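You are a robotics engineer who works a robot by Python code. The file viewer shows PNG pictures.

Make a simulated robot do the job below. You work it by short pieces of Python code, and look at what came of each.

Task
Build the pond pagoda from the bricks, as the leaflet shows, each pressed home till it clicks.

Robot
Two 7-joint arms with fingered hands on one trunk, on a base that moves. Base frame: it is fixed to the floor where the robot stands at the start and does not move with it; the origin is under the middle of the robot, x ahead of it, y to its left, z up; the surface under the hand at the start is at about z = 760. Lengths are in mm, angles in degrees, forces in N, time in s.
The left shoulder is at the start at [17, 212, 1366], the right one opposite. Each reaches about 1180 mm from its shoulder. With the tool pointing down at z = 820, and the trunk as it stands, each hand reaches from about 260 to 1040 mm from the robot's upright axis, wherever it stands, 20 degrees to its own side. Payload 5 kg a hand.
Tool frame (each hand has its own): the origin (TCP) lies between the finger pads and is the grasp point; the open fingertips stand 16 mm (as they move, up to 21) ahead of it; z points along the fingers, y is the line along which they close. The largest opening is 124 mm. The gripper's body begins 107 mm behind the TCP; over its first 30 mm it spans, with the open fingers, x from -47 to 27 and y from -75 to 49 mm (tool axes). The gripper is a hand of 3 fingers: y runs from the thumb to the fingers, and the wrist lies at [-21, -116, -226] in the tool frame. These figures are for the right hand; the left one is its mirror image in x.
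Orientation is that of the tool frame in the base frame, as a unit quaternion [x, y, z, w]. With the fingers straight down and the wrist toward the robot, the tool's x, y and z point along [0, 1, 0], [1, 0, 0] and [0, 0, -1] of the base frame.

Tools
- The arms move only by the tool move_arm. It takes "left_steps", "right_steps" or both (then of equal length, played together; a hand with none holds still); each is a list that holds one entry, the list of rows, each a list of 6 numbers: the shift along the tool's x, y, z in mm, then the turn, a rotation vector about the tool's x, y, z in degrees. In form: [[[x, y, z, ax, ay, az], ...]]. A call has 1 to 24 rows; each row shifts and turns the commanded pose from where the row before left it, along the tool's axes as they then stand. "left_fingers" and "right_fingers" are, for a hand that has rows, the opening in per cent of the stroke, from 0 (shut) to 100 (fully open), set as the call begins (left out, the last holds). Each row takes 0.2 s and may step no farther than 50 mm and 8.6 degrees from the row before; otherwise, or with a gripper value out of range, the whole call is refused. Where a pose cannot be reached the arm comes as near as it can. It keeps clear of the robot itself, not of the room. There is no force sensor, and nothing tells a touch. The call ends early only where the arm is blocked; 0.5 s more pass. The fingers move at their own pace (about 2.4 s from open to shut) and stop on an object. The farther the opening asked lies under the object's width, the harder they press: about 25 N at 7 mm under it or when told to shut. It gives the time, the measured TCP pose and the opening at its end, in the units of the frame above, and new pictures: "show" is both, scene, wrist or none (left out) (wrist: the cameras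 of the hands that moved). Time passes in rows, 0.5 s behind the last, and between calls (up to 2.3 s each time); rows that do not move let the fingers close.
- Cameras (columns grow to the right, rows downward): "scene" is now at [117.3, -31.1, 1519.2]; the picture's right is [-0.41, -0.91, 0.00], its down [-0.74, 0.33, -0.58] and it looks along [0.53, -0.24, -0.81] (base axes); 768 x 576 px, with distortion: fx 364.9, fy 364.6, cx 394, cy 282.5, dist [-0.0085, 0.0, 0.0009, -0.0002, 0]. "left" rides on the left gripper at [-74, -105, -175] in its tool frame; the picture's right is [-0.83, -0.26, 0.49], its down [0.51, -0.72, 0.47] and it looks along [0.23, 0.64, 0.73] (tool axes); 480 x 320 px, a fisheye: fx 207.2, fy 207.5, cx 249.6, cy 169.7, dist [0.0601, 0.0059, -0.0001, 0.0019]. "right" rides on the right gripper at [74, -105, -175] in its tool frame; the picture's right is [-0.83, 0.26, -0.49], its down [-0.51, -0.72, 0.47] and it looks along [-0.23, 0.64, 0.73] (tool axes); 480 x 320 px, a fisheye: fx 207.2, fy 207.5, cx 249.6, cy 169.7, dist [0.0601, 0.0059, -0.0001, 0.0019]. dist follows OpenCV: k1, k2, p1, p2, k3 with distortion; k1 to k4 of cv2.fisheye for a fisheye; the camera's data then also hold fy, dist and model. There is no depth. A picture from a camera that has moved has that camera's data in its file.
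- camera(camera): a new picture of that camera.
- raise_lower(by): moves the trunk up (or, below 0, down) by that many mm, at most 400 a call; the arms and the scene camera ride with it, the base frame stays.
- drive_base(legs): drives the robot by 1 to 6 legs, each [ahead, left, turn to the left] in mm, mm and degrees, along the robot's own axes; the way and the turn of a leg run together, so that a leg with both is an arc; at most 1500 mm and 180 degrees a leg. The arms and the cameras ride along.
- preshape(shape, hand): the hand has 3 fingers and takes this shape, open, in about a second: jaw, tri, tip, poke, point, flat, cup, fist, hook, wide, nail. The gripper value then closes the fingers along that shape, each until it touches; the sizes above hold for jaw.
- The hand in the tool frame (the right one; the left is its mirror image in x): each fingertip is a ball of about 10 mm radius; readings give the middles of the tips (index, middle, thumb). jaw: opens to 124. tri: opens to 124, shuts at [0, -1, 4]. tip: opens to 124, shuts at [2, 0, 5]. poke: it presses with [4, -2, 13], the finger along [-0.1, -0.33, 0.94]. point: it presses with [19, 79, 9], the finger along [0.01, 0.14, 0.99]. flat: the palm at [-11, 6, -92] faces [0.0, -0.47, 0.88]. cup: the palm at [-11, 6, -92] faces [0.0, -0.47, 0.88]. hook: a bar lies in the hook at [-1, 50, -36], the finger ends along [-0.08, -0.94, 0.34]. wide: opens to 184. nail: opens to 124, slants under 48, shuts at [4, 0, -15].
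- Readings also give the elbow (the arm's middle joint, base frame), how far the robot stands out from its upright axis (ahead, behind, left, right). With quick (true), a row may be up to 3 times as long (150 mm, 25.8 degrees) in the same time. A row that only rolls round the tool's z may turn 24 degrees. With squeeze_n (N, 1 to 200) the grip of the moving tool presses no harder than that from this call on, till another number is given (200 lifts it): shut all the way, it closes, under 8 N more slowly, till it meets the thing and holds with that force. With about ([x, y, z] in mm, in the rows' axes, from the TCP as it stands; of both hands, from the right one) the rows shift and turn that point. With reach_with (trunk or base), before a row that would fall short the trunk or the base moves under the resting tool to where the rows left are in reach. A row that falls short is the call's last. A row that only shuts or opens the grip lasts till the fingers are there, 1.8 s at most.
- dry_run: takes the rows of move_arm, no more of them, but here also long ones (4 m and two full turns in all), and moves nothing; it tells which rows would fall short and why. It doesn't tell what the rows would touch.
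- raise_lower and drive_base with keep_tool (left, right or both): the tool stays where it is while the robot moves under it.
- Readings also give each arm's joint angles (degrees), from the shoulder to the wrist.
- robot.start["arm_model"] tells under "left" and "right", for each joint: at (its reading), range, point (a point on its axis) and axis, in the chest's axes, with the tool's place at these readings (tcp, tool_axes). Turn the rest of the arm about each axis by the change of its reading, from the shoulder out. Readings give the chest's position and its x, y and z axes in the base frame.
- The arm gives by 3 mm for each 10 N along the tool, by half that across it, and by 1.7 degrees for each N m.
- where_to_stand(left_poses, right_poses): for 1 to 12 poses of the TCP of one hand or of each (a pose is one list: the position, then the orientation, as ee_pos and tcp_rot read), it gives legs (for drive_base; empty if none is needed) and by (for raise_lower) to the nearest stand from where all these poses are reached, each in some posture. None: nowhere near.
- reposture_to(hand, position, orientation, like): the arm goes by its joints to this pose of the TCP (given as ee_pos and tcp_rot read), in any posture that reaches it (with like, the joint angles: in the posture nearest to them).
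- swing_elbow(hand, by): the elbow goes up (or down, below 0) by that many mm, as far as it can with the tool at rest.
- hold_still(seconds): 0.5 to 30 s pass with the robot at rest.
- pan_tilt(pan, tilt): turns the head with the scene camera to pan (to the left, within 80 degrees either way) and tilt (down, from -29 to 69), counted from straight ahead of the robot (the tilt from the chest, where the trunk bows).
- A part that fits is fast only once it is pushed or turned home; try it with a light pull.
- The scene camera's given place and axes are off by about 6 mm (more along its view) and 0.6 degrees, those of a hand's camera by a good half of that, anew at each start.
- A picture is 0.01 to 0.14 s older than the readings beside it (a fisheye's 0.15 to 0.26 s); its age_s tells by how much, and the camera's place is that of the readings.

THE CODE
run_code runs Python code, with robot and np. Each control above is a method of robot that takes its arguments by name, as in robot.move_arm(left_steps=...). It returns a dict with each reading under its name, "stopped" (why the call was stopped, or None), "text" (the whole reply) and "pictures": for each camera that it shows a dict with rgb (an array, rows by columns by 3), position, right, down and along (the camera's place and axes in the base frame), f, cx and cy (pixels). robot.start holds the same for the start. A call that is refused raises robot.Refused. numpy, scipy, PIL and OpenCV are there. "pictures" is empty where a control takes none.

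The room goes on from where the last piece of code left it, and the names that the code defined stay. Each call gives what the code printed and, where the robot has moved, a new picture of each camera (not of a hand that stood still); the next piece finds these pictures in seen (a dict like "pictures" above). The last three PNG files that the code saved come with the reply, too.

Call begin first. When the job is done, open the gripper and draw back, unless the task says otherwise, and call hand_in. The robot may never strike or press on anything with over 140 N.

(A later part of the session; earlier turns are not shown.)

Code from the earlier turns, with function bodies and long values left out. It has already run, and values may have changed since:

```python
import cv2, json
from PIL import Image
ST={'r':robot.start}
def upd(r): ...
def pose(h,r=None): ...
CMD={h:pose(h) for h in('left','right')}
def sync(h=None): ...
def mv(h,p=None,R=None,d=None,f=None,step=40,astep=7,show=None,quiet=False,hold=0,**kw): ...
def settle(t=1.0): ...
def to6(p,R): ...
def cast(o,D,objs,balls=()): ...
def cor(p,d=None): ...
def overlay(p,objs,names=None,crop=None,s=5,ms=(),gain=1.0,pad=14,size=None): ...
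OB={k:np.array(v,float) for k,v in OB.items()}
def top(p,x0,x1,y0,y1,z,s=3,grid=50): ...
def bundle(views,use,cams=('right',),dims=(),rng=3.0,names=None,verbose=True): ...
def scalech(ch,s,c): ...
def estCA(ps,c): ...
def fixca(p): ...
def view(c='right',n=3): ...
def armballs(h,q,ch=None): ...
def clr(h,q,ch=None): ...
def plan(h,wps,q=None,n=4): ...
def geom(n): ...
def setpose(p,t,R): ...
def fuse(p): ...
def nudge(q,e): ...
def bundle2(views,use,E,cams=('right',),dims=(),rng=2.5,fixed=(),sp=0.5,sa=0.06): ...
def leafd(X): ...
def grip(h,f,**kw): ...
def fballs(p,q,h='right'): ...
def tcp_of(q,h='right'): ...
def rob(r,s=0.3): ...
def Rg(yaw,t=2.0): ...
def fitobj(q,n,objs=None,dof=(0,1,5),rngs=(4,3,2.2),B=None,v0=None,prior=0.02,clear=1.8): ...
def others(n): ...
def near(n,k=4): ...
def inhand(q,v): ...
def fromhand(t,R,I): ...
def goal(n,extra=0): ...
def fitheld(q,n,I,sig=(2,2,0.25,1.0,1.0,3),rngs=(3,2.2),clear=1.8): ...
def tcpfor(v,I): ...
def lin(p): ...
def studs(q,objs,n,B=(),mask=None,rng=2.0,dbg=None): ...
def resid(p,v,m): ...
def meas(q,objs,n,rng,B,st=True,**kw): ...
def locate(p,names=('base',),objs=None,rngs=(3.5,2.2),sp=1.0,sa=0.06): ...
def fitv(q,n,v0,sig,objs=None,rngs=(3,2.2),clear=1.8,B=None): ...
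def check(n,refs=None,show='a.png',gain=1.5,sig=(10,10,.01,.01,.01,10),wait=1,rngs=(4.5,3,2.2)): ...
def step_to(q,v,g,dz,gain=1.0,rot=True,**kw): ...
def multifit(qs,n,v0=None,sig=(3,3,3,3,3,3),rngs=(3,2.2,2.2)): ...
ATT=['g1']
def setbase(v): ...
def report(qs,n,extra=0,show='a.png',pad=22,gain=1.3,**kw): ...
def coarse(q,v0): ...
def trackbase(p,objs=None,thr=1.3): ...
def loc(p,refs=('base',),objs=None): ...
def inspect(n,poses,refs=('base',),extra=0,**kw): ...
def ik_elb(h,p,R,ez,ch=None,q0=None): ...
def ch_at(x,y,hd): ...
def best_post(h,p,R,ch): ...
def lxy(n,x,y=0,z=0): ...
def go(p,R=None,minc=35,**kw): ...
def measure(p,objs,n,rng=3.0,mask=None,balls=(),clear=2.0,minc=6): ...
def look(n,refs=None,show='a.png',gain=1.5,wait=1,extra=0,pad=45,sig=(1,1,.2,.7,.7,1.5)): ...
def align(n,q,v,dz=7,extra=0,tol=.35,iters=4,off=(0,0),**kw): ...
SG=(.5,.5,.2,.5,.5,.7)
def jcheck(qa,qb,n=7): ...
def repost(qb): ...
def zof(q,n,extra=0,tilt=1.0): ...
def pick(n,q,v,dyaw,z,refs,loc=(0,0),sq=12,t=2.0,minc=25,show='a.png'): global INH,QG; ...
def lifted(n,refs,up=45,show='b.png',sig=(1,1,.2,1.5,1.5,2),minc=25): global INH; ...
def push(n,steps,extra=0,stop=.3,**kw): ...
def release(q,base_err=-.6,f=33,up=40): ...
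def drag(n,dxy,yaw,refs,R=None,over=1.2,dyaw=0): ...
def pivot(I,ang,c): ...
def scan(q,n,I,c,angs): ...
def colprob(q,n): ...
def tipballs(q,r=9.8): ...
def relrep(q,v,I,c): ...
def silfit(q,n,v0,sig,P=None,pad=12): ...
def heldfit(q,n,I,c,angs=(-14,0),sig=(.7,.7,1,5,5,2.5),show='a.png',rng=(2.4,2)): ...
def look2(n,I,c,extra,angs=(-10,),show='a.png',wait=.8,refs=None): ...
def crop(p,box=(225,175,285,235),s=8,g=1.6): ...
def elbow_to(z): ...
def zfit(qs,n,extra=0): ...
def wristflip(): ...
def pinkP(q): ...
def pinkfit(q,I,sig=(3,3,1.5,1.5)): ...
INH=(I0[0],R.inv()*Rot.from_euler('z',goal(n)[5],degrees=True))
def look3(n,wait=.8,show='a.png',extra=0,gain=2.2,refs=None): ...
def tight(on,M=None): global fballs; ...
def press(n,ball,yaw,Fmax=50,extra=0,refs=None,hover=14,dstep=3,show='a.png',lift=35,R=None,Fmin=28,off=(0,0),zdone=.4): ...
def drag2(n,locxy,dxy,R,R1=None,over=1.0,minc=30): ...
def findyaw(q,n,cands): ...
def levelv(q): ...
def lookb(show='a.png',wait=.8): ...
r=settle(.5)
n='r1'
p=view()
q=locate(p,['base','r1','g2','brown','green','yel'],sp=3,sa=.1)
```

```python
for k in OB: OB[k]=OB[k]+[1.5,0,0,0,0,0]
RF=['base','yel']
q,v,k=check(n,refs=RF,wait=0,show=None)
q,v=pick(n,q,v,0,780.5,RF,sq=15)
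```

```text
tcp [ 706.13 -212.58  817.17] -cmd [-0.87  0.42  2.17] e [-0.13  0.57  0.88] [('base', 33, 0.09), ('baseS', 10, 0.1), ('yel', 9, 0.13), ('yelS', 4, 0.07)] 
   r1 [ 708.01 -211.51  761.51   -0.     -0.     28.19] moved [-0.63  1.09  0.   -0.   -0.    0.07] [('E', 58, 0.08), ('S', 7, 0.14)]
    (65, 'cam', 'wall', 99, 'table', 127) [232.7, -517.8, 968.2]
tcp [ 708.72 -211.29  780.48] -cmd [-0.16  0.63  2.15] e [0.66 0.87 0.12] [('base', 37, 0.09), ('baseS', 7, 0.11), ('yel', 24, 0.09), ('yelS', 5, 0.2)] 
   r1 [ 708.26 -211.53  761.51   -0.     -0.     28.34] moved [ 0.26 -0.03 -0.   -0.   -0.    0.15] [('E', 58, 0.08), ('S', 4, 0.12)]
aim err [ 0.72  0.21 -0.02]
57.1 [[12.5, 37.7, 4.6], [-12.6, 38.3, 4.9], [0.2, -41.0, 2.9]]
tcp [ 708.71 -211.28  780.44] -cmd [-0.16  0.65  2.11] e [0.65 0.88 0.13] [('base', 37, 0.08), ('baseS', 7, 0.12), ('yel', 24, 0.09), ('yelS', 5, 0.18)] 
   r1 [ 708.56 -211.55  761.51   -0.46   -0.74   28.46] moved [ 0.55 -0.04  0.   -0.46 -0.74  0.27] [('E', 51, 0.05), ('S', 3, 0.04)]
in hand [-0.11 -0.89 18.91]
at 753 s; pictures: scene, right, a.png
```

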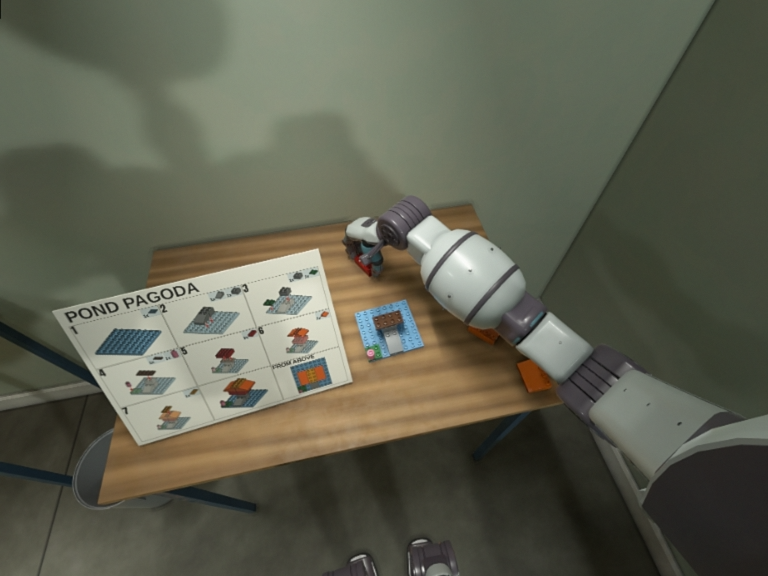

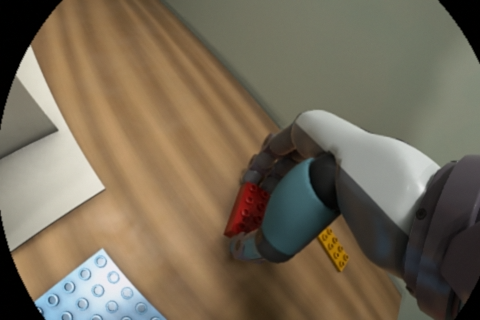

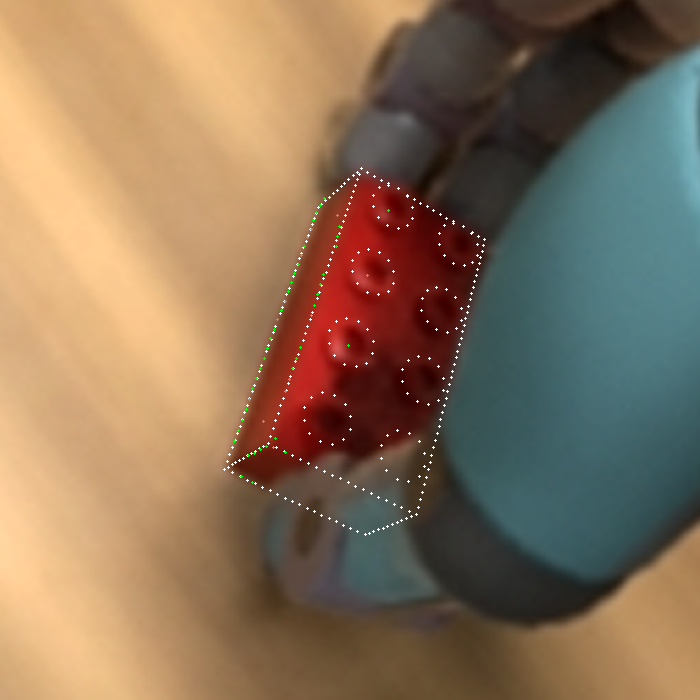

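```python
q,v=lifted(n,RF,up=45,show=None)
ex=0; tg,Rt=tcpfor(goal(n,ex),INH); print(tg,Rt.as_matrix())
plan('right',[([690,-240,870],Rg(22)),(tg+[0,0,38],Rt),(tg,Rt)])
go([690,-240,870],Rg(22),step=20,quiet=True)
go(tg+[0,0,38],Rt,step=20,quiet=True)
q,v=look(n,extra=ex)
```

```text
(57, 'cam', 'wall', 99, 'table', 136) [243.6, -523.2, 976.0]
slip [ 0.29  0.01  0.01  0.4   0.05 -0.6 ] pose [ 709.11 -211.95  806.96   -0.08   -0.73   27.82] [('E', 51, 0.04), ('S', 3, 0.11)] 56.8
[ 516.67 -246.96  831.64] [[-0.1   1.    0.02]
 [ 1.    0.1   0.01]
 [ 0.01  0.02 -1.  ]]
[ 690. -240.  870.] q [ 36.  26. -32. 102.  26. -71.  15.] e 0.0 elb [ 228. -545.  977.] end (70, 'cam', 'wall', 114, 'table', 137) worst (60, 'cam')
[ 516.67 -246.96  869.64] q [ 17.  27. -30. 127.   7. -84.  35.] e 0.0 elb [  92. -559.  935.] end (96, 'hand', 'wall', 284, 'table', 179) worst (72, 'cam')
[ 516.67 -246.96  831.64] q [ 15.  27. -31. 124.   5. -79.  36.] e 0.0 elb [  77. -559.  933.] end (95, 'hand', 'wall', 284, 'table', 159) worst (95, 'hand')
    (72, 'cam', 'wall', 116, 'table', 137) [224.0, -546.6, 979.7]
    (96, 'hand', 'wall', 284, 'table', 181) [96.0, -563.4, 938.2]
tcp-cmd [0.87 0.19 2.  ] e [ 1.6   0.43 -0.09] [('base', 27, 0.14), ('baseS', 22, 0.13), ('g1', 4, 0.24), ('gs', 19, 0.1), ('gsS', 2, 0.58), ('g2', 7, 0.07), ('green', 6, 0.08), ('greenS', 2, 0.25), ('pinkS', 1, 0.24), ('brown', 18, 0.07), ('brownS', 3, 0.32)] 
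   slip [ 0.19 -0.67  0.02  0.67  0.04  0.48] [('E', 34, 0.07), ('S', 3, 0.17)] | OFF [ 1.06 -0.52 40.02  0.59  0.08  0.73] w 57.1
at 760 s; pictures: scene, right, a.png
```

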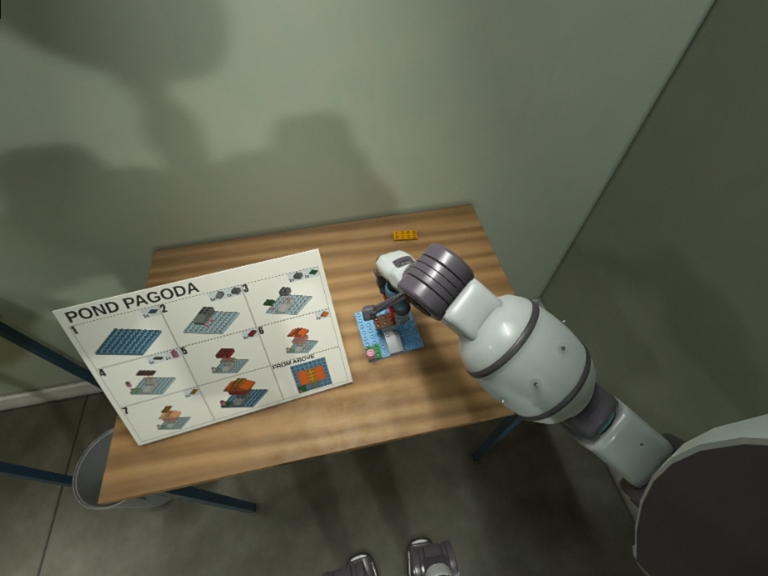

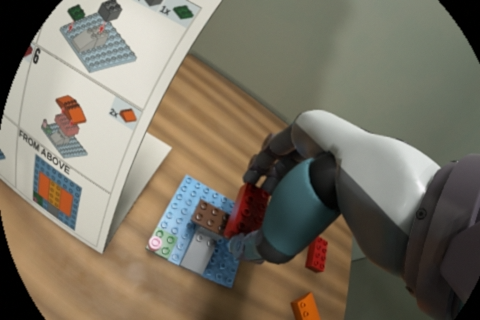

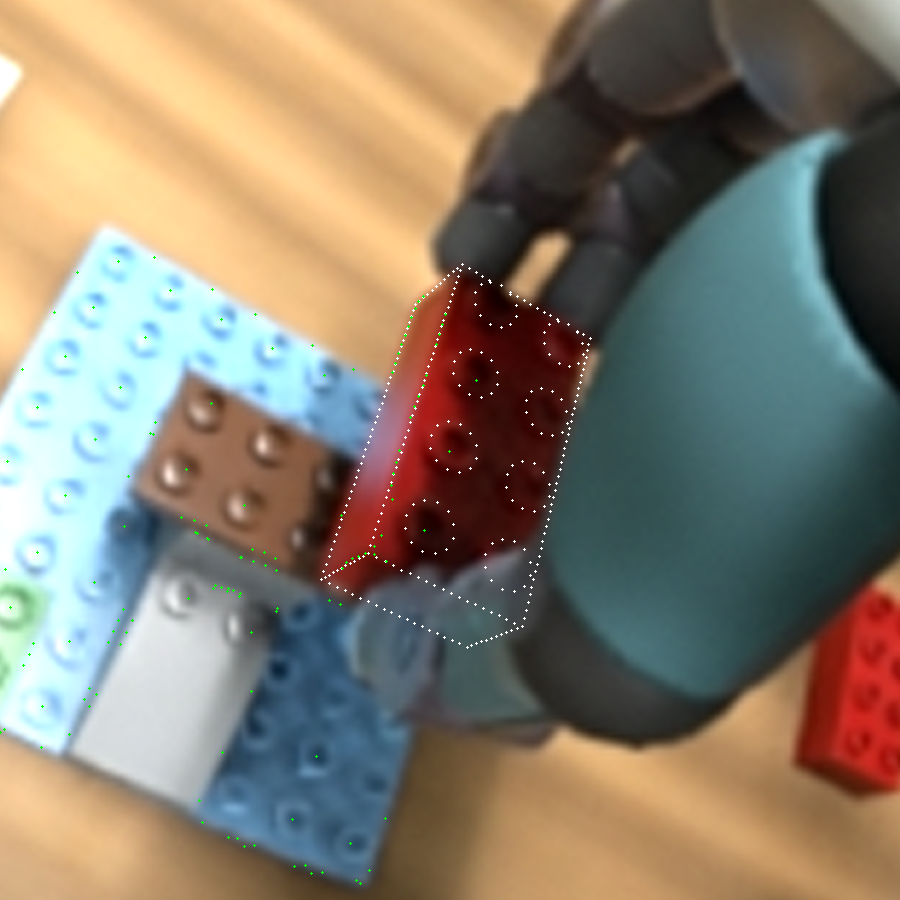

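```python
step_to(q,v,goal(n,ex),16,rot=False); q,v=look(n,extra=ex,sig=SG,show=None)
q,v=align(n,q,v,dz=6.5,extra=ex,sig=SG,tol=.5)
```

```text
plate moved [-0.85 -1.15 -0.31] (np.int64(16), 18)
tcp-cmd [-0.66 -0.86  1.81] e [ 0.05  0.03 -0.35] [('base', 30, 0.1), ('baseS', 20, 0.11), ('g1', 3, 0.24), ('gs', 21, 0.05), ('gsS', 2, 0.4), ('g2', 9, 0.16), ('green', 5, 0.45), ('greenS', 2, 0.06), ('pink', 3, 0.04), ('pinkS', 1, 0.35), ('brown', 13, 0.14), ('brownS', 2, 0.23)] 
   slip [ 0.08 -0.61  0.04  0.31 -0.04  0.25] [('E', 39, 0.1), ('S', 3, 0.22)] | OFF [-0.71  0.18 15.83  0.25  0.   -0.21] w 57.1
tcp-cmd [-0.45 -0.92  2.13] e [ 0.22 -0.76 -0.29] [('base', 30, 0.16), ('baseS', 20, 0.12), ('g1', 2, 0.17), ('gs', 22, 0.02), ('gsS', 1, 0.15), ('g2', 7, 0.15), ('green', 7, 0.39), ('greenS', 2, 0.11), ('pink', 3, 0.15), ('pinkS', 1, 0.46), ('brown', 12, 0.12), ('brownS', 3, 0.17)] 
   slip [-0.04 -0.39  0.01  0.13 -0.06 -0.08] [('E', 39, 0.11), ('S', 3, 0.32)] | OFF [ 0.09  0.17  6.79  0.1   0.   -0.47] w 57.1
at 764 s; pictures: scene, right, a.png
```

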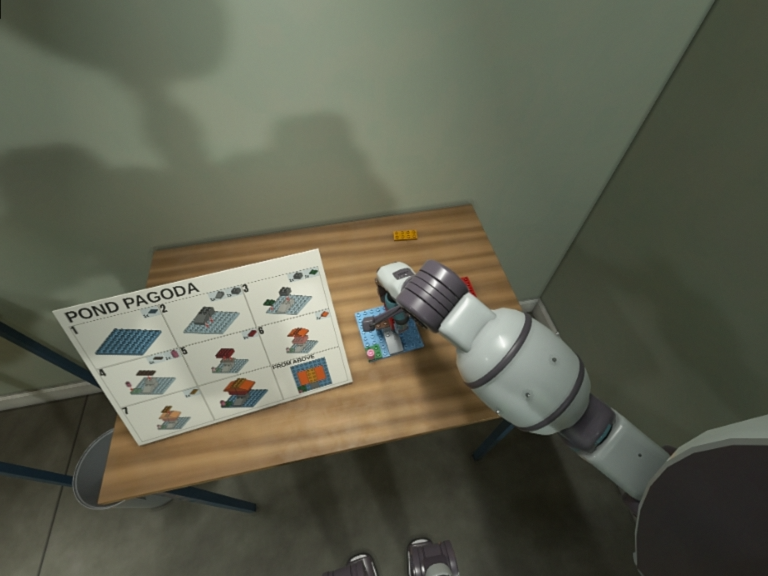

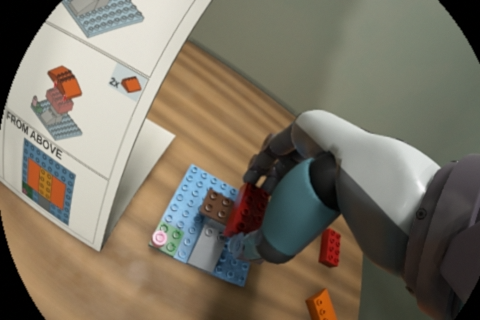

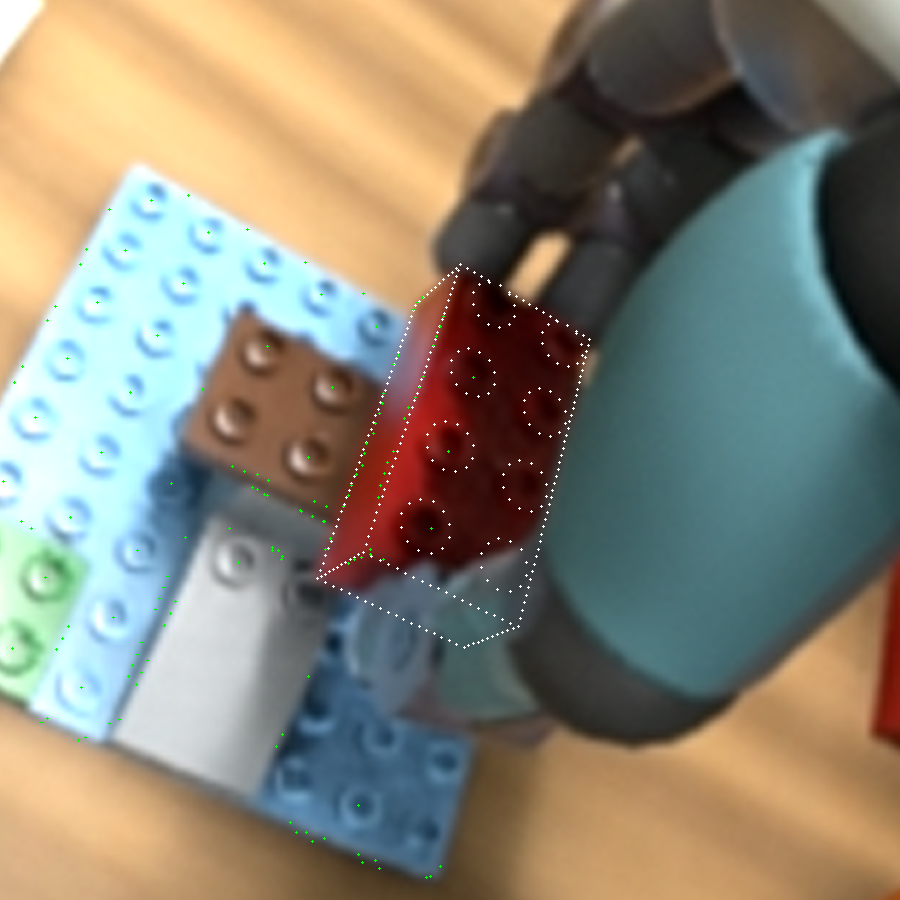

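```python
err0=tcp_of(q)[0]-CMD['right'][0]
q,v=push(n,[4.5],extra=ex,show=None)
r=grip('right',0,squeeze_n=25); 
q,v=push(n,[2,2,2,2],extra=ex,stop=.3)
print('F',(tcp_of(q)[0]-CMD['right'][0]-err0)*3.33)
```

```text
tcp-cmd [-0.45 -0.76  2.87] e [ 0.6  -0.3  -0.35] [('base', 31, 0.16), ('baseS', 19, 0.11), ('g1', 1, 0.19), ('gs', 25, 0.05), ('gsS', 1, 0.08), ('g2', 6, 0.11), ('green', 7, 0.41), ('greenS', 2, 0.11), ('pink', 6, 0.17), ('pinkS', 1, 0.38), ('brown', 11, 0.09), ('brownS', 3, 0.26)] 
   slip [ 0.01 -0.32  0.02 -0.03  0.   -0.14] [('E', 30, 0.09), ('S', 3, 0.29)] | OFF [ 0.13  0.38  3.04 -0.13  0.06 -0.63] w 57.1
tcp-cmd [-0.06 -1.25  4.45] e [ 0.99 -0.73 -0.07] [('base', 30, 0.16), ('baseS', 19, 0.09), ('g1', 3, 0.22), ('gs', 24, 0.09), ('gsS', 1, 0.14), ('g2', 6, 0.11), ('green', 7, 0.42), ('greenS', 2, 0.07), ('pink', 5, 0.2), ('pinkS', 1, 0.44), ('brown', 12, 0.1), ('brownS', 2, 0.44)] 
   slip [ 0.09 -0.26  0.02  0.09  0.03  0.15] [('E', 28, 0.07), ('S', 3, 0.76)] | OFF [ 0.66 -0.05  2.62 -0.02 -0.05 -0.19] w 55.1
tcp-cmd [ 0.4  -1.34  5.48] e [-0.14 -1.31 -0.22] [('base', 29, 0.13), ('baseS', 19, 0.12), ('g1', 1, 0.03), ('gs', 21, 0.09), ('gsS', 1, 0.06), ('g2', 4, 0.08), ('green', 7, 0.4), ('greenS', 2, 0.08), ('pink', 6, 0.14), ('pinkS', 1, 0.42), ('brown', 11, 0.06), ('brownS', 2, 0.21)] 
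   slip [-0.22 -0.33 -0.   -0.   -0.09  0.11] [('E', 30, 0.08), ('S', 2, 0.96)] | OFF [ 0.79 -0.17  1.63 -0.01 -0.12 -0.18] w 55.0
tcp-cmd [ 0.19 -1.21  6.07] e [ 0.77 -0.86 -0.24] [('base', 31, 0.14), ('baseS', 16, 0.07), ('gs', 23, 0.06), ('gsS', 1, 0.01), ('g2', 5, 0.08), ('green', 7, 0.34), ('greenS', 2, 0.19), ('pink', 7, 0.21), ('pinkS', 1, 0.44), ('brown', 11, 0.06), ('brownS', 3, 0.2)] 
   slip [-0.16 -0.22 -0.    0.05 -0.05 -0.03] [('E', 30, 0.07), ('S', 1, 0.6)] | OFF [ 0.66  0.05  0.22 -0.03 -0.16 -0.31] w 55.1
F [ 2.14 -0.94 13.14]
at 770 s; pictures: scene, right, a.png
```

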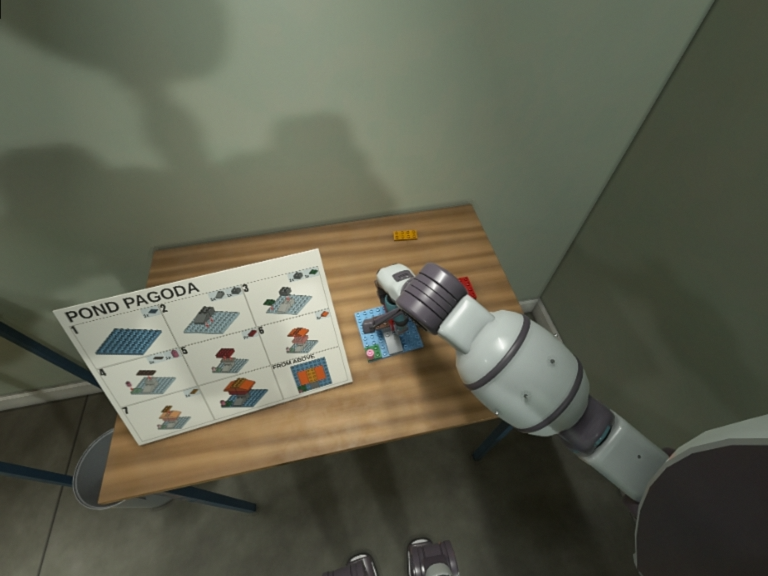

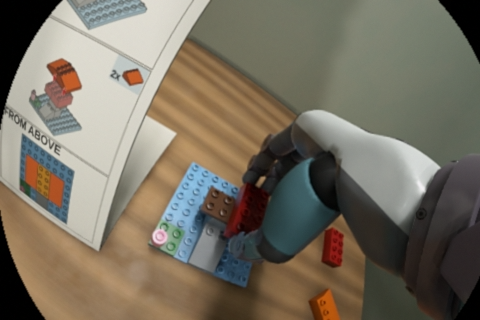

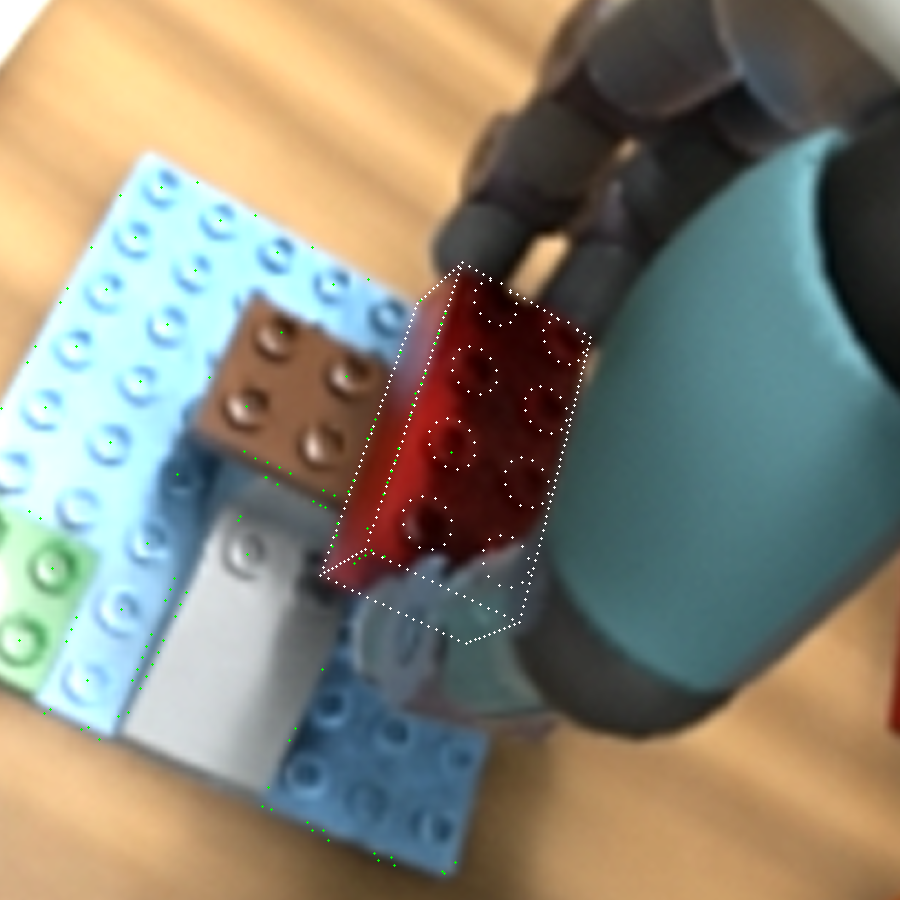

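```python
q,v=push(n,[2,2,1.5],extra=ex,stop=-1.5)
print('F',(tcp_of(q)[0]-CMD['right'][0]-err0)*3.33)
```

```text
tcp-cmd [ 0.19 -1.3   6.8 ] e [ 0.13 -0.48  0.1 ] [('base', 31, 0.14), ('baseS', 16, 0.12), ('g1', 1, 0.29), ('gs', 29, 0.09), ('gsS', 1, 0.06), ('g2', 6, 0.08), ('green', 9, 0.22), ('greenS', 2, 0.19), ('pink', 7, 0.26), ('pinkS', 1, 0.46), ('brown', 11, 0.04), ('brownS', 1, 0.33)] 
   slip [-0.16 -0.23  0.    0.02 -0.16 -0.29] [('E', 24, 0.13), ('S', 3, 0.47)] | OFF [ 0.67 -0.06 -1.05 -0.05 -0.32 -0.64] w 55.0
tcp-cmd [ 0.27 -1.32  8.5 ] e [ 0.19 -0.53  0.05] [('base', 31, 0.12), ('baseS', 16, 0.1), ('g1', 2, 0.3), ('gs', 29, 0.09), ('gsS', 1, 0.08), ('g2', 6, 0.08), ('green', 9, 0.23), ('greenS', 2, 0.17), ('pink', 8, 0.3), ('pinkS', 1, 0.45), ('brown', 12, 0.05), ('brownS', 2, 0.23)] 
   slip [-0.38 -0.36 -0.01  0.13 -0.32 -0.14] [('E', 25, 0.15), ('S', 2, 0.35)] | OFF [ 0.57 -0.18 -1.36  0.11 -0.56 -0.49] w 55.1
tcp-cmd [ 0.22 -1.33 10.07] e [ 0.63 -0.87 -0.08] [('base', 31, 0.16), ('baseS', 16, 0.08), ('gs', 28, 0.07), ('gsS', 1, 0.06), ('g2', 7, 0.03), ('green', 9, 0.35), ('greenS', 2, 0.18), ('pink', 8, 0.27), ('pinkS', 1, 0.41), ('brown', 12, 0.02), ('brownS', 3, 0.22)] 
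   slip [-0.1  -0.29  0.01  0.09 -0.26 -0.58] [('E', 25, 0.13), ('S', 1, 0.65)] | OFF [ 0.8  -0.11 -1.27  0.1  -0.52 -0.93] w 55.1
F [ 2.25 -1.34 26.45]
at 773 s; pictures: scene, a.png
```

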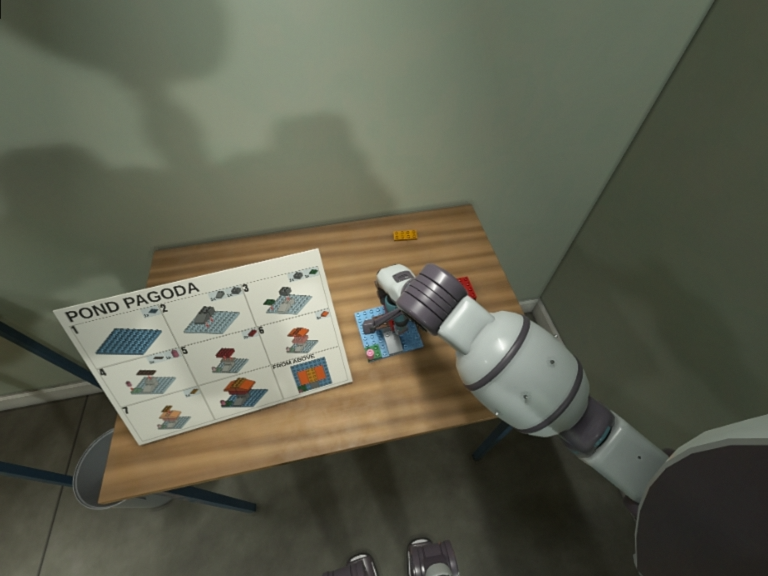

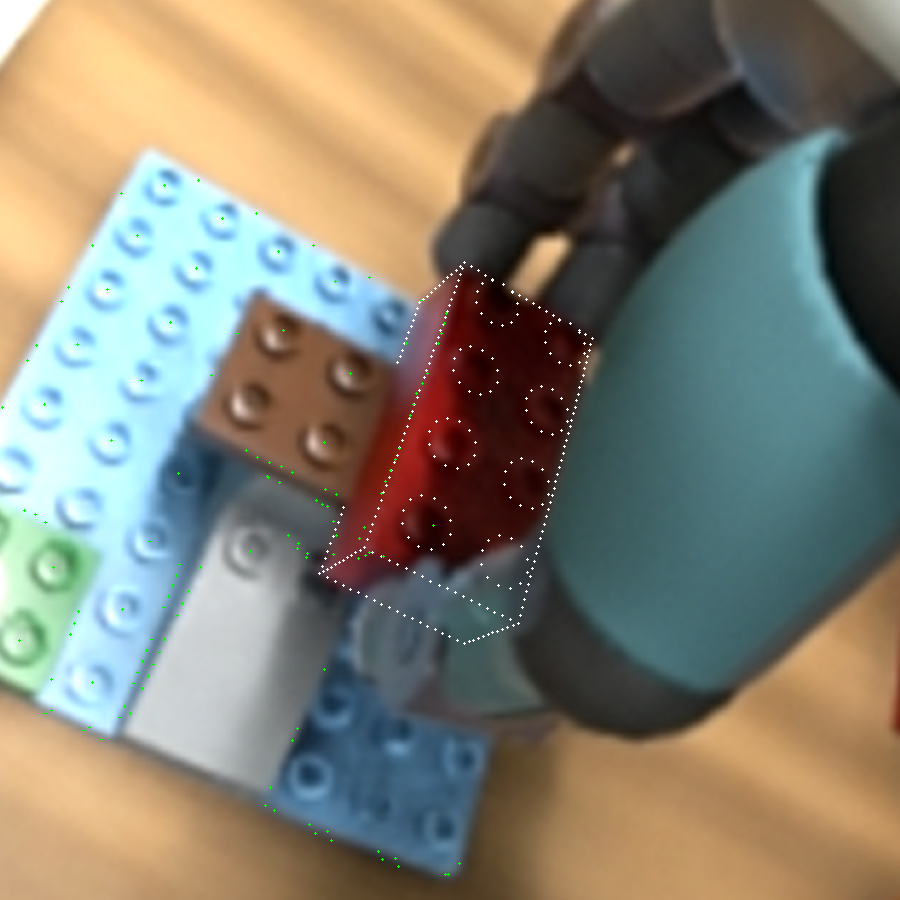

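```python
ez=(tcp_of(q)[0]-CMD['right'][0]-err0)[2]
mv('right',d=[0,0,ez],step=2,quiet=True,hold=2); settle(.6); pA=view(); tA=pose('right')[0]
mv('right',d=[0,0,3.5],step=1.5,quiet=True,hold=2); settle(.6); pB=view(); tB=pose('right')[0]
mv('right',d=[0,0,-3.5],step=1.5,quiet=True,hold=2); settle(.6); pC=view(); tC=pose('right')[0]
print(tB-tA,tC-tA)
def shift(pa,pb,box):
    x0,y0,x1,y1=box; a=cv2.cvtColor(pa['rgb'][y0:y1,x0:x1].astype(np.uint8),cv2.COLOR_RGB2GRAY).astype(np.float32); b=cv2.cvtColor(pb['rgb'][y0:y1,x0:x1].astype(np.uint8),cv2.COLOR_RGB2GRAY).astype(np.float32)
    M=np.eye(2,3,dtype=np.float32); cc,M=cv2.findTransformECC(a,b,M,cv2.MOTION_TRANSLATION,(3,100,1e-5),None,1); return M[:,2].round(2)
for nm,b in dict(base=(172,185,200,215),basecorner=(215,262,245,288),green=(150,222,185,258),brown=(200,188,235,222),leaflet=(30,140,90,230),r2=(312,225,348,272)).items(): print(nm,shift(pA,pB,b),shift(pA,pC,b))
```

```text
[ 1.  -1.1  3.5] [-1.9  0.7  1. ]
base [-0.23  0.57] [-0.2   1.23]
basecorner [0.64 0.12] [1.68 0.11]
green [0.33 1.13] [0.98 2.2 ]
brown [0.07 0.36] [0.29 0.69]
leaflet [0.46 0.85] [ 0.51 -0.79]
r2 [-0.92  0.26] [ 0.19 -0.4 ]
at 778 s; pictures: scene
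```

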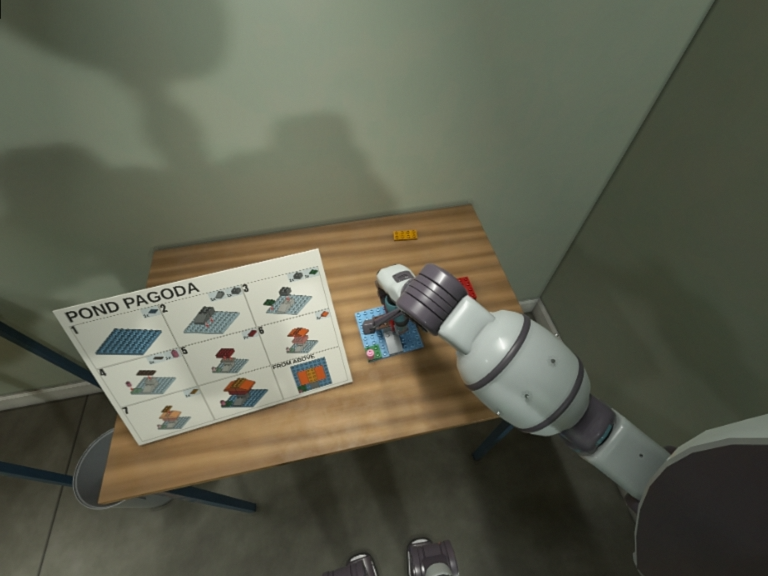

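```python
ims=[]
for p in (pA,pB,pC):
    q=cor(fuse(p)); lin(q); t,R=tcp_of(q); vr=fromhand(t,R,INH); o={**OB,n:vr}
    vb,ms,st=fitv(q,'base',OB['base'],(4,4,4,3,3,3),objs=o,rngs=(3.4,2.6,2.2))
    vbr,ms2,st2=fitv(q,'brown',OB['brown'],(3,3,3,2,2,3),objs=o,rngs=(3,2.2))
    vr2,ms3,st3=fitv(q,n,vr,(1,1,1,2,2,2),objs=o)
    print('tcp',t,'base',vb-OB['base'],st,'\n   brown',vbr-OB['brown'],st2,'\n   r1',vr2-goal(n),st3)
    ims.append(crop(p,(140,165,280,300),s=5,g=1.3))
Image.fromarray(np.hstack(ims)).save('a.png')
```

```text
tcp [ 516.15 -246.22  830.28] base [-0.31  1.96 -0.65  0.1   0.32 -1.72] [('E', 33, 0.15), ('S', 18, 0.08)] 
   brown [-0.49 -0.23  0.18  0.61  0.48 -1.97] [('E', 8, 0.07), ('S', 2, 0.03)] 
   r1 [-0.09  1.76 -1.54 -0.46 -0.9  -1.57] [('E', 24, 0.14), ('S', 3, 0.34)]
tcp [ 516.69 -247.58  833.48] base [ 0.04  0.64  2.52  0.36  0.18 -0.92] [('E', 31, 0.13), ('S', 19, 0.11)] 
   brown [ 0.2   1.02 -0.27  0.39 -0.21 -1.77] [('E', 4, 0.29), ('S', 4, 0.04)] 
   r1 [ 0.24  0.29  1.62  0.28 -2.14 -0.91] [('E', 33, 0.1), ('S', 3, 0.41)]
tcp [ 515.5  -246.12  831.07] base [-1.48  1.62  0.53  0.62  0.48 -0.38] [('E', 33, 0.12), ('S', 14, 0.09)] 
   brown [-0.7  -0.56  0.35  0.07  0.23 -0.56] [('E', 10, 0.03), ('S', 2, 0.02)] 
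   r1 [-0.56  1.54 -0.51  0.44 -0.36 -0.57] [('E', 26, 0.07), ('S', 3, 0.42)]
at 778 s; pictures: none, as the robot has not moved
```

```python
mv('right',d=[0,0,-1.5],step=1.5,quiet=True,hold=2)
grip('right',64); settle(.3); mv('right',d=[0,0,12],step=3,quiet=True); mv('right',d=[0,0,35],step=10,quiet=True)
OB[n]=goal(n,ex); ATT.append(n)
settle(1); p=view(); trackbase(p,thr=.8); q=locate(p,['base']); v=report([q],n,ex); zfit([q],n,ex); print(OB['base'])
```

```text
Traceback (most recent call last):
  File "code139", line 2, in <module>
    grip('right',64); settle(.3); mv('right',d=[0,0,12],step=3,quiet=True); mv('right',d=[0,0,35],step=10,quiet=True)
                      ~~~~~~^^^^
  File "code15", line 4, in settle
    def settle(t=1.0): return upd(robot.hold_still(seconds=t))
                                  ~~~~~~~~~~~~~~~~^^^^^^^^^^^
Refused: 0.3 is not a number from 0.5 to 30
at 781 s; pictures: scene, right
```

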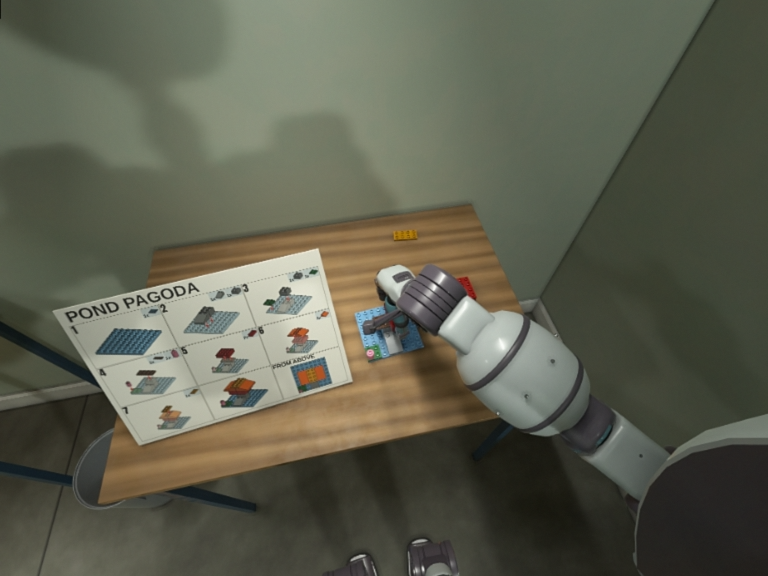

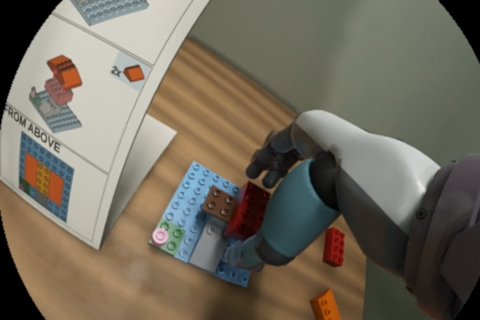

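```python
settle(.5); print(ST['r']['right_width']); mv('right',d=[0,0,12],step=3,quiet=True); mv('right',d=[0,0,38],step=10,quiet=True)
OB[n]=goal(n,ex); ATT.append(n)
settle(1); p=view(); trackbase(p,thr=.8); q=locate(p,['base']); v=report([q],n,ex); zfit([q],n,ex); print(OB['base'])
```

```text
79.8
   plate moved [-1.4   0.78 -0.35] (np.int64(18), 18)
r1 off goal [ 0.24  0.5   0.24  1.05 -0.52 -0.89] [(32, 0.17), (5, 0.17)]
   r1 z over home 0.39 [(30, 0.24), (6, 0.25)]
[ 512.21 -231.48  761.51    0.      0.      5.48]
at 784 s; pictures: scene, right, a.png
```

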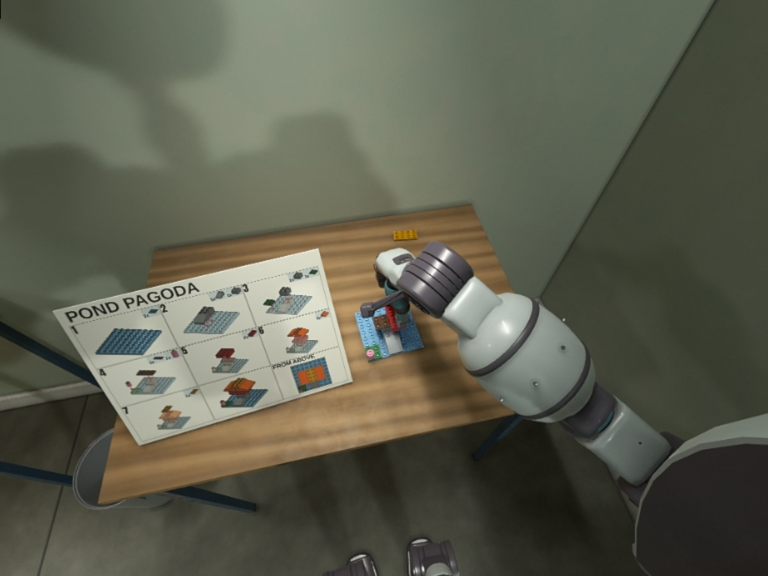

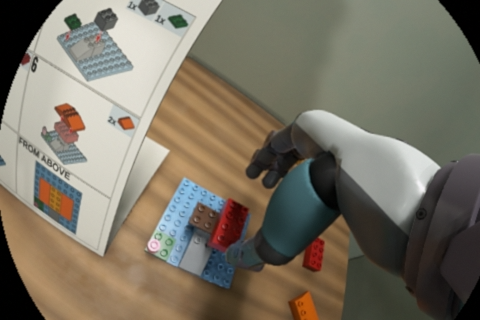

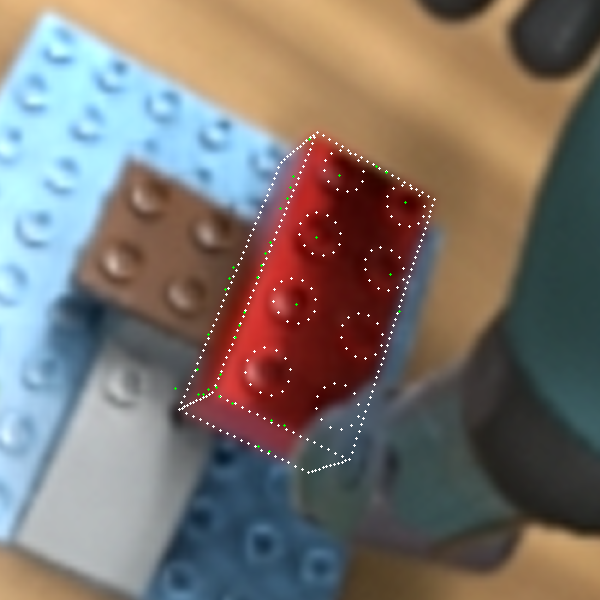

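```python
n='r2'
go([560,-380,880],Rg(2),step=30,quiet=True)
grip('right',64)
go([583,-438,815],Rg(2),step=20,quiet=True)
RF=['base','o1','yel','gs']
q,v,k=check(n,refs=RF)
```

```text
(196, 'cam', 'wall', 241, 'table', 209) [84.4, -639.4, 980.9]
    (227, 'cam', 'wall', 218, 'table', 181) [65.5, -656.0, 990.7]
tcp [ 582.4  -437.9   819.32] -cmd [-0.6   0.1   4.32] e [-0.04  0.35  1.  ] [('base', 61, 0.1), ('baseS', 24, 0.14), ('o1', 56, 0.53), ('o1S', 1, 0.76), ('yel', 14, 0.16), ('yelS', 8, 0.26), ('gs', 23, 0.07)] 
   r2 [ 586.51 -438.08  761.51   -0.     -0.      1.58] moved [ 3.36  0.25  0.   -0.   -0.   -0.3 ] [('E', 54, 0.1), ('S', 3, 0.37)]
at 789 s; pictures: scene, right, a.png
```

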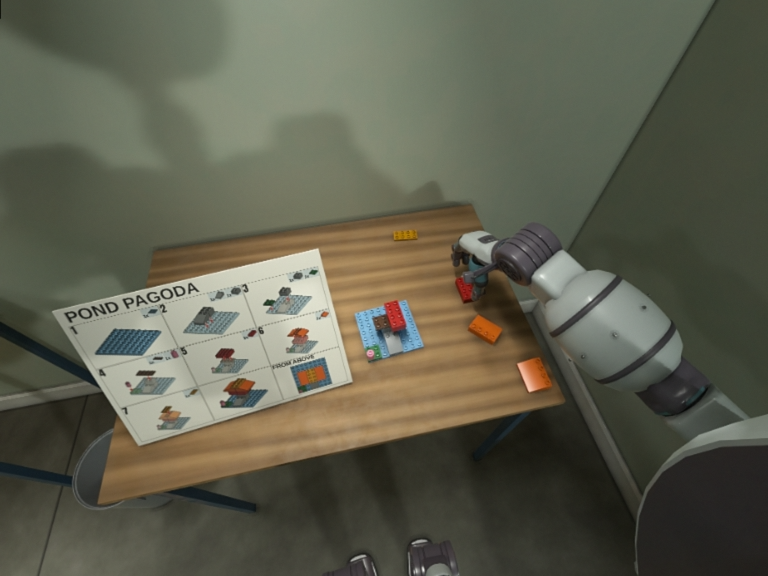

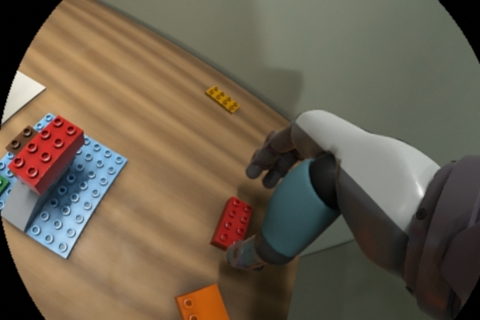

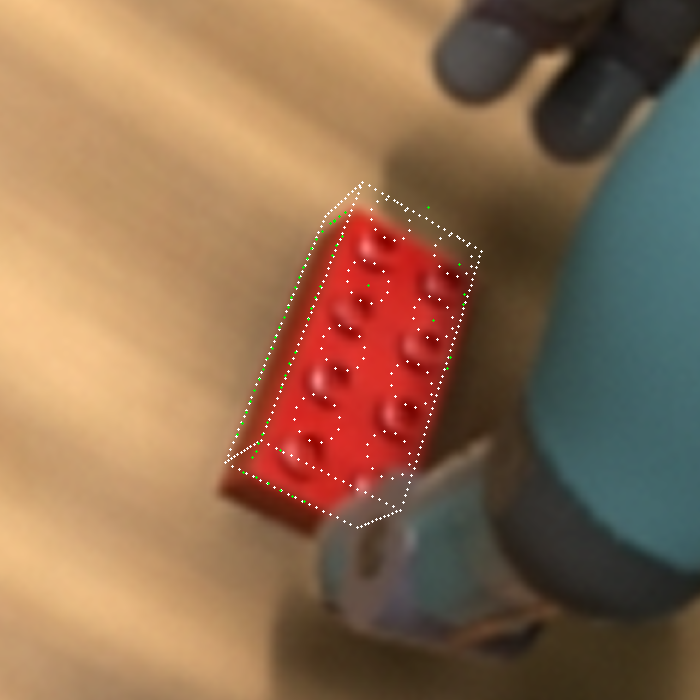

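```python
p=view(); q=locate(p,['base','gs','r1','g1','yel']); print(q['e'],q['stat'],tcp_of(q)[0]-CMD['right'][0])
v,ms=findyaw(q,n,[OB[n]+[dx,dy,0,0,0,0] for dx in(-8,-4,0) for dy in(-2,2)])
vo,mo=findyaw(q,'o1',[OB['o1']+[dx,dy,0,0,0,0] for dx in(-4,0) for dy in(-3,0,3)])
Image.fromarray(overlay(q,{**OB,n:v,'o1':vo},[n,'o1'],size=900,pad=15,ms=ms+mo,gain=1.3)).save('a.png')
```

```text
[-0.42  0.65  0.32 -0.01 -0.04  0.  ] [('base', 61, 0.08), ('baseS', 24, 0.2), ('gs', 23, 0.1), ('r1', 68, 0.08), ('r1S', 7, 0.18), ('g1', 5, 0.04), ('yel', 14, 0.3), ('yelS', 8, 0.42)] [-0.96  0.28  3.7 ]
56.519465252692996 [ 579.12 -437.95  761.51   -0.     -0.      2.07] [('E', 58, 0.06), ('S', 7, 0.17)]
33.12574468570964 [ 467.59 -449.88  761.51   -0.      0.    132.24] [('E', 61, 0.09), ('S', 1, 0.44)]
at 789 s; pictures: a.png
```

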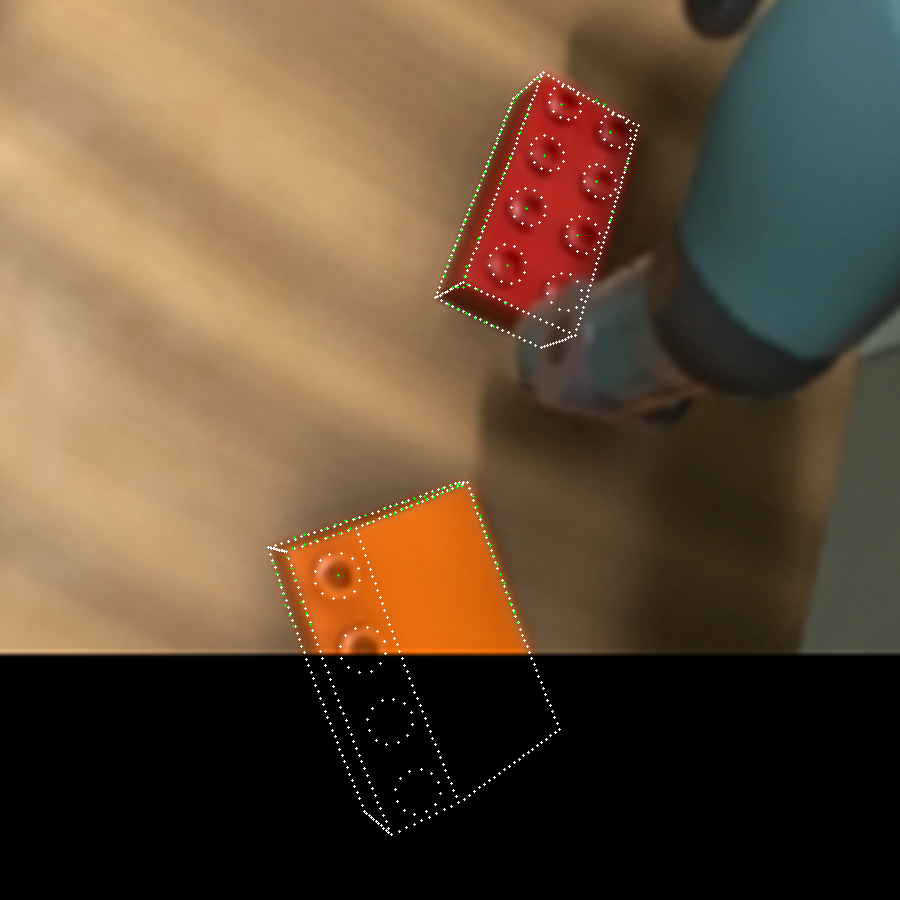

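```python
OB['o1']=vo; RF=['base','gs','r1','o1']
q,v=pick(n,q,v,0,781,RF,sq=10,loc=(0,.5),show=None)
q,v=lifted(n,RF,up=50,show='b.png')
ex=0; tg,Rt=tcpfor(goal(n,ex),INH); print(tg)
plan('right',[([560,-380,885],Rg(4)),(tg+[0,2,45],Rt),(tg,Rt)])
```

```text
(223, 'cam', 'wall', 220, 'table', 155) [54.9, -647.0, 979.6]
tcp [ 579.73 -437.74  780.69] -cmd [-0.34 -0.01  3.39] e [ 0.24  0.58 -0.43] [('base', 81, 0.06), ('baseS', 23, 0.22), ('gs', 18, 0.05), ('r1', 77, 0.1), ('r1S', 5, 0.25), ('o1', 65, 0.1), ('o1S', 1, 0.24)] 
   r2 [ 578.97 -437.98  761.51   -0.     -0.      1.97] moved [-0.16 -0.04  0.   -0.   -0.   -0.1 ] [('E', 60, 0.06), ('S', 4, 0.21)]
aim err [ 0.62 -0.29 -0.31]
57.7 [[12.0, 37.6, 4.5], [-11.7, 36.8, 5.5], [-0.4, -40.9, 3.9]]
tcp [ 579.75 -437.77  780.79] -cmd [-0.32 -0.04  3.5 ] e [ 0.23  0.57 -0.52] [('base', 81, 0.06), ('baseS', 23, 0.2), ('gs', 18, 0.05), ('r1', 77, 0.1), ('r1S', 5, 0.24), ('o1', 73, 0.09), ('o1S', 1, 0.22)] 
   r2 [ 579.01 -437.79  761.52    0.06   -0.66    2.09] moved [-0.11  0.16  0.01  0.06 -0.66  0.02] [('E', 53, 0.05), ('S', 4, 0.09)]
in hand [ 0.03 -1.35 19.24]
    (230, 'cam', 'wall', 220, 'table', 189) [64.2, -658.5, 995.1]
slip [ 0.23  0.08  0.04  0.03 -0.52  0.09] pose [ 579.74 -437.38  810.82    0.06   -1.19    2.21] [('E', 49, 0.06), ('S', 4, 0.11)] 57.3
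[ 511.64 -215.45  831.97]
[ 560. -380.  885.] q [ 16.  39. -19. 124.  20. -76.  32.] e 0.0 elb [  82. -645.  988.] end (201, 'cam', 'wall', 241, 'table', 212) worst (201, 'cam')
[ 511.64 -213.45  876.97] q [ 19.  25. -34. 127.   3. -87.  37.] e 0.0 elb [ 106. -536.  929.] end (63, 'hand', 'wall', 289, 'table', 173) worst (63, 'hand')
[ 511.64 -215.45  831.97] q [ 16.  25. -35. 123.   2. -81.  38.] e 0.0 elb [  87. -540.  927.] end (62, 'hand', 'wall', 289, 'table', 156) worst (62, 'hand')
at 797 s; pictures: scene, right, b.png
```

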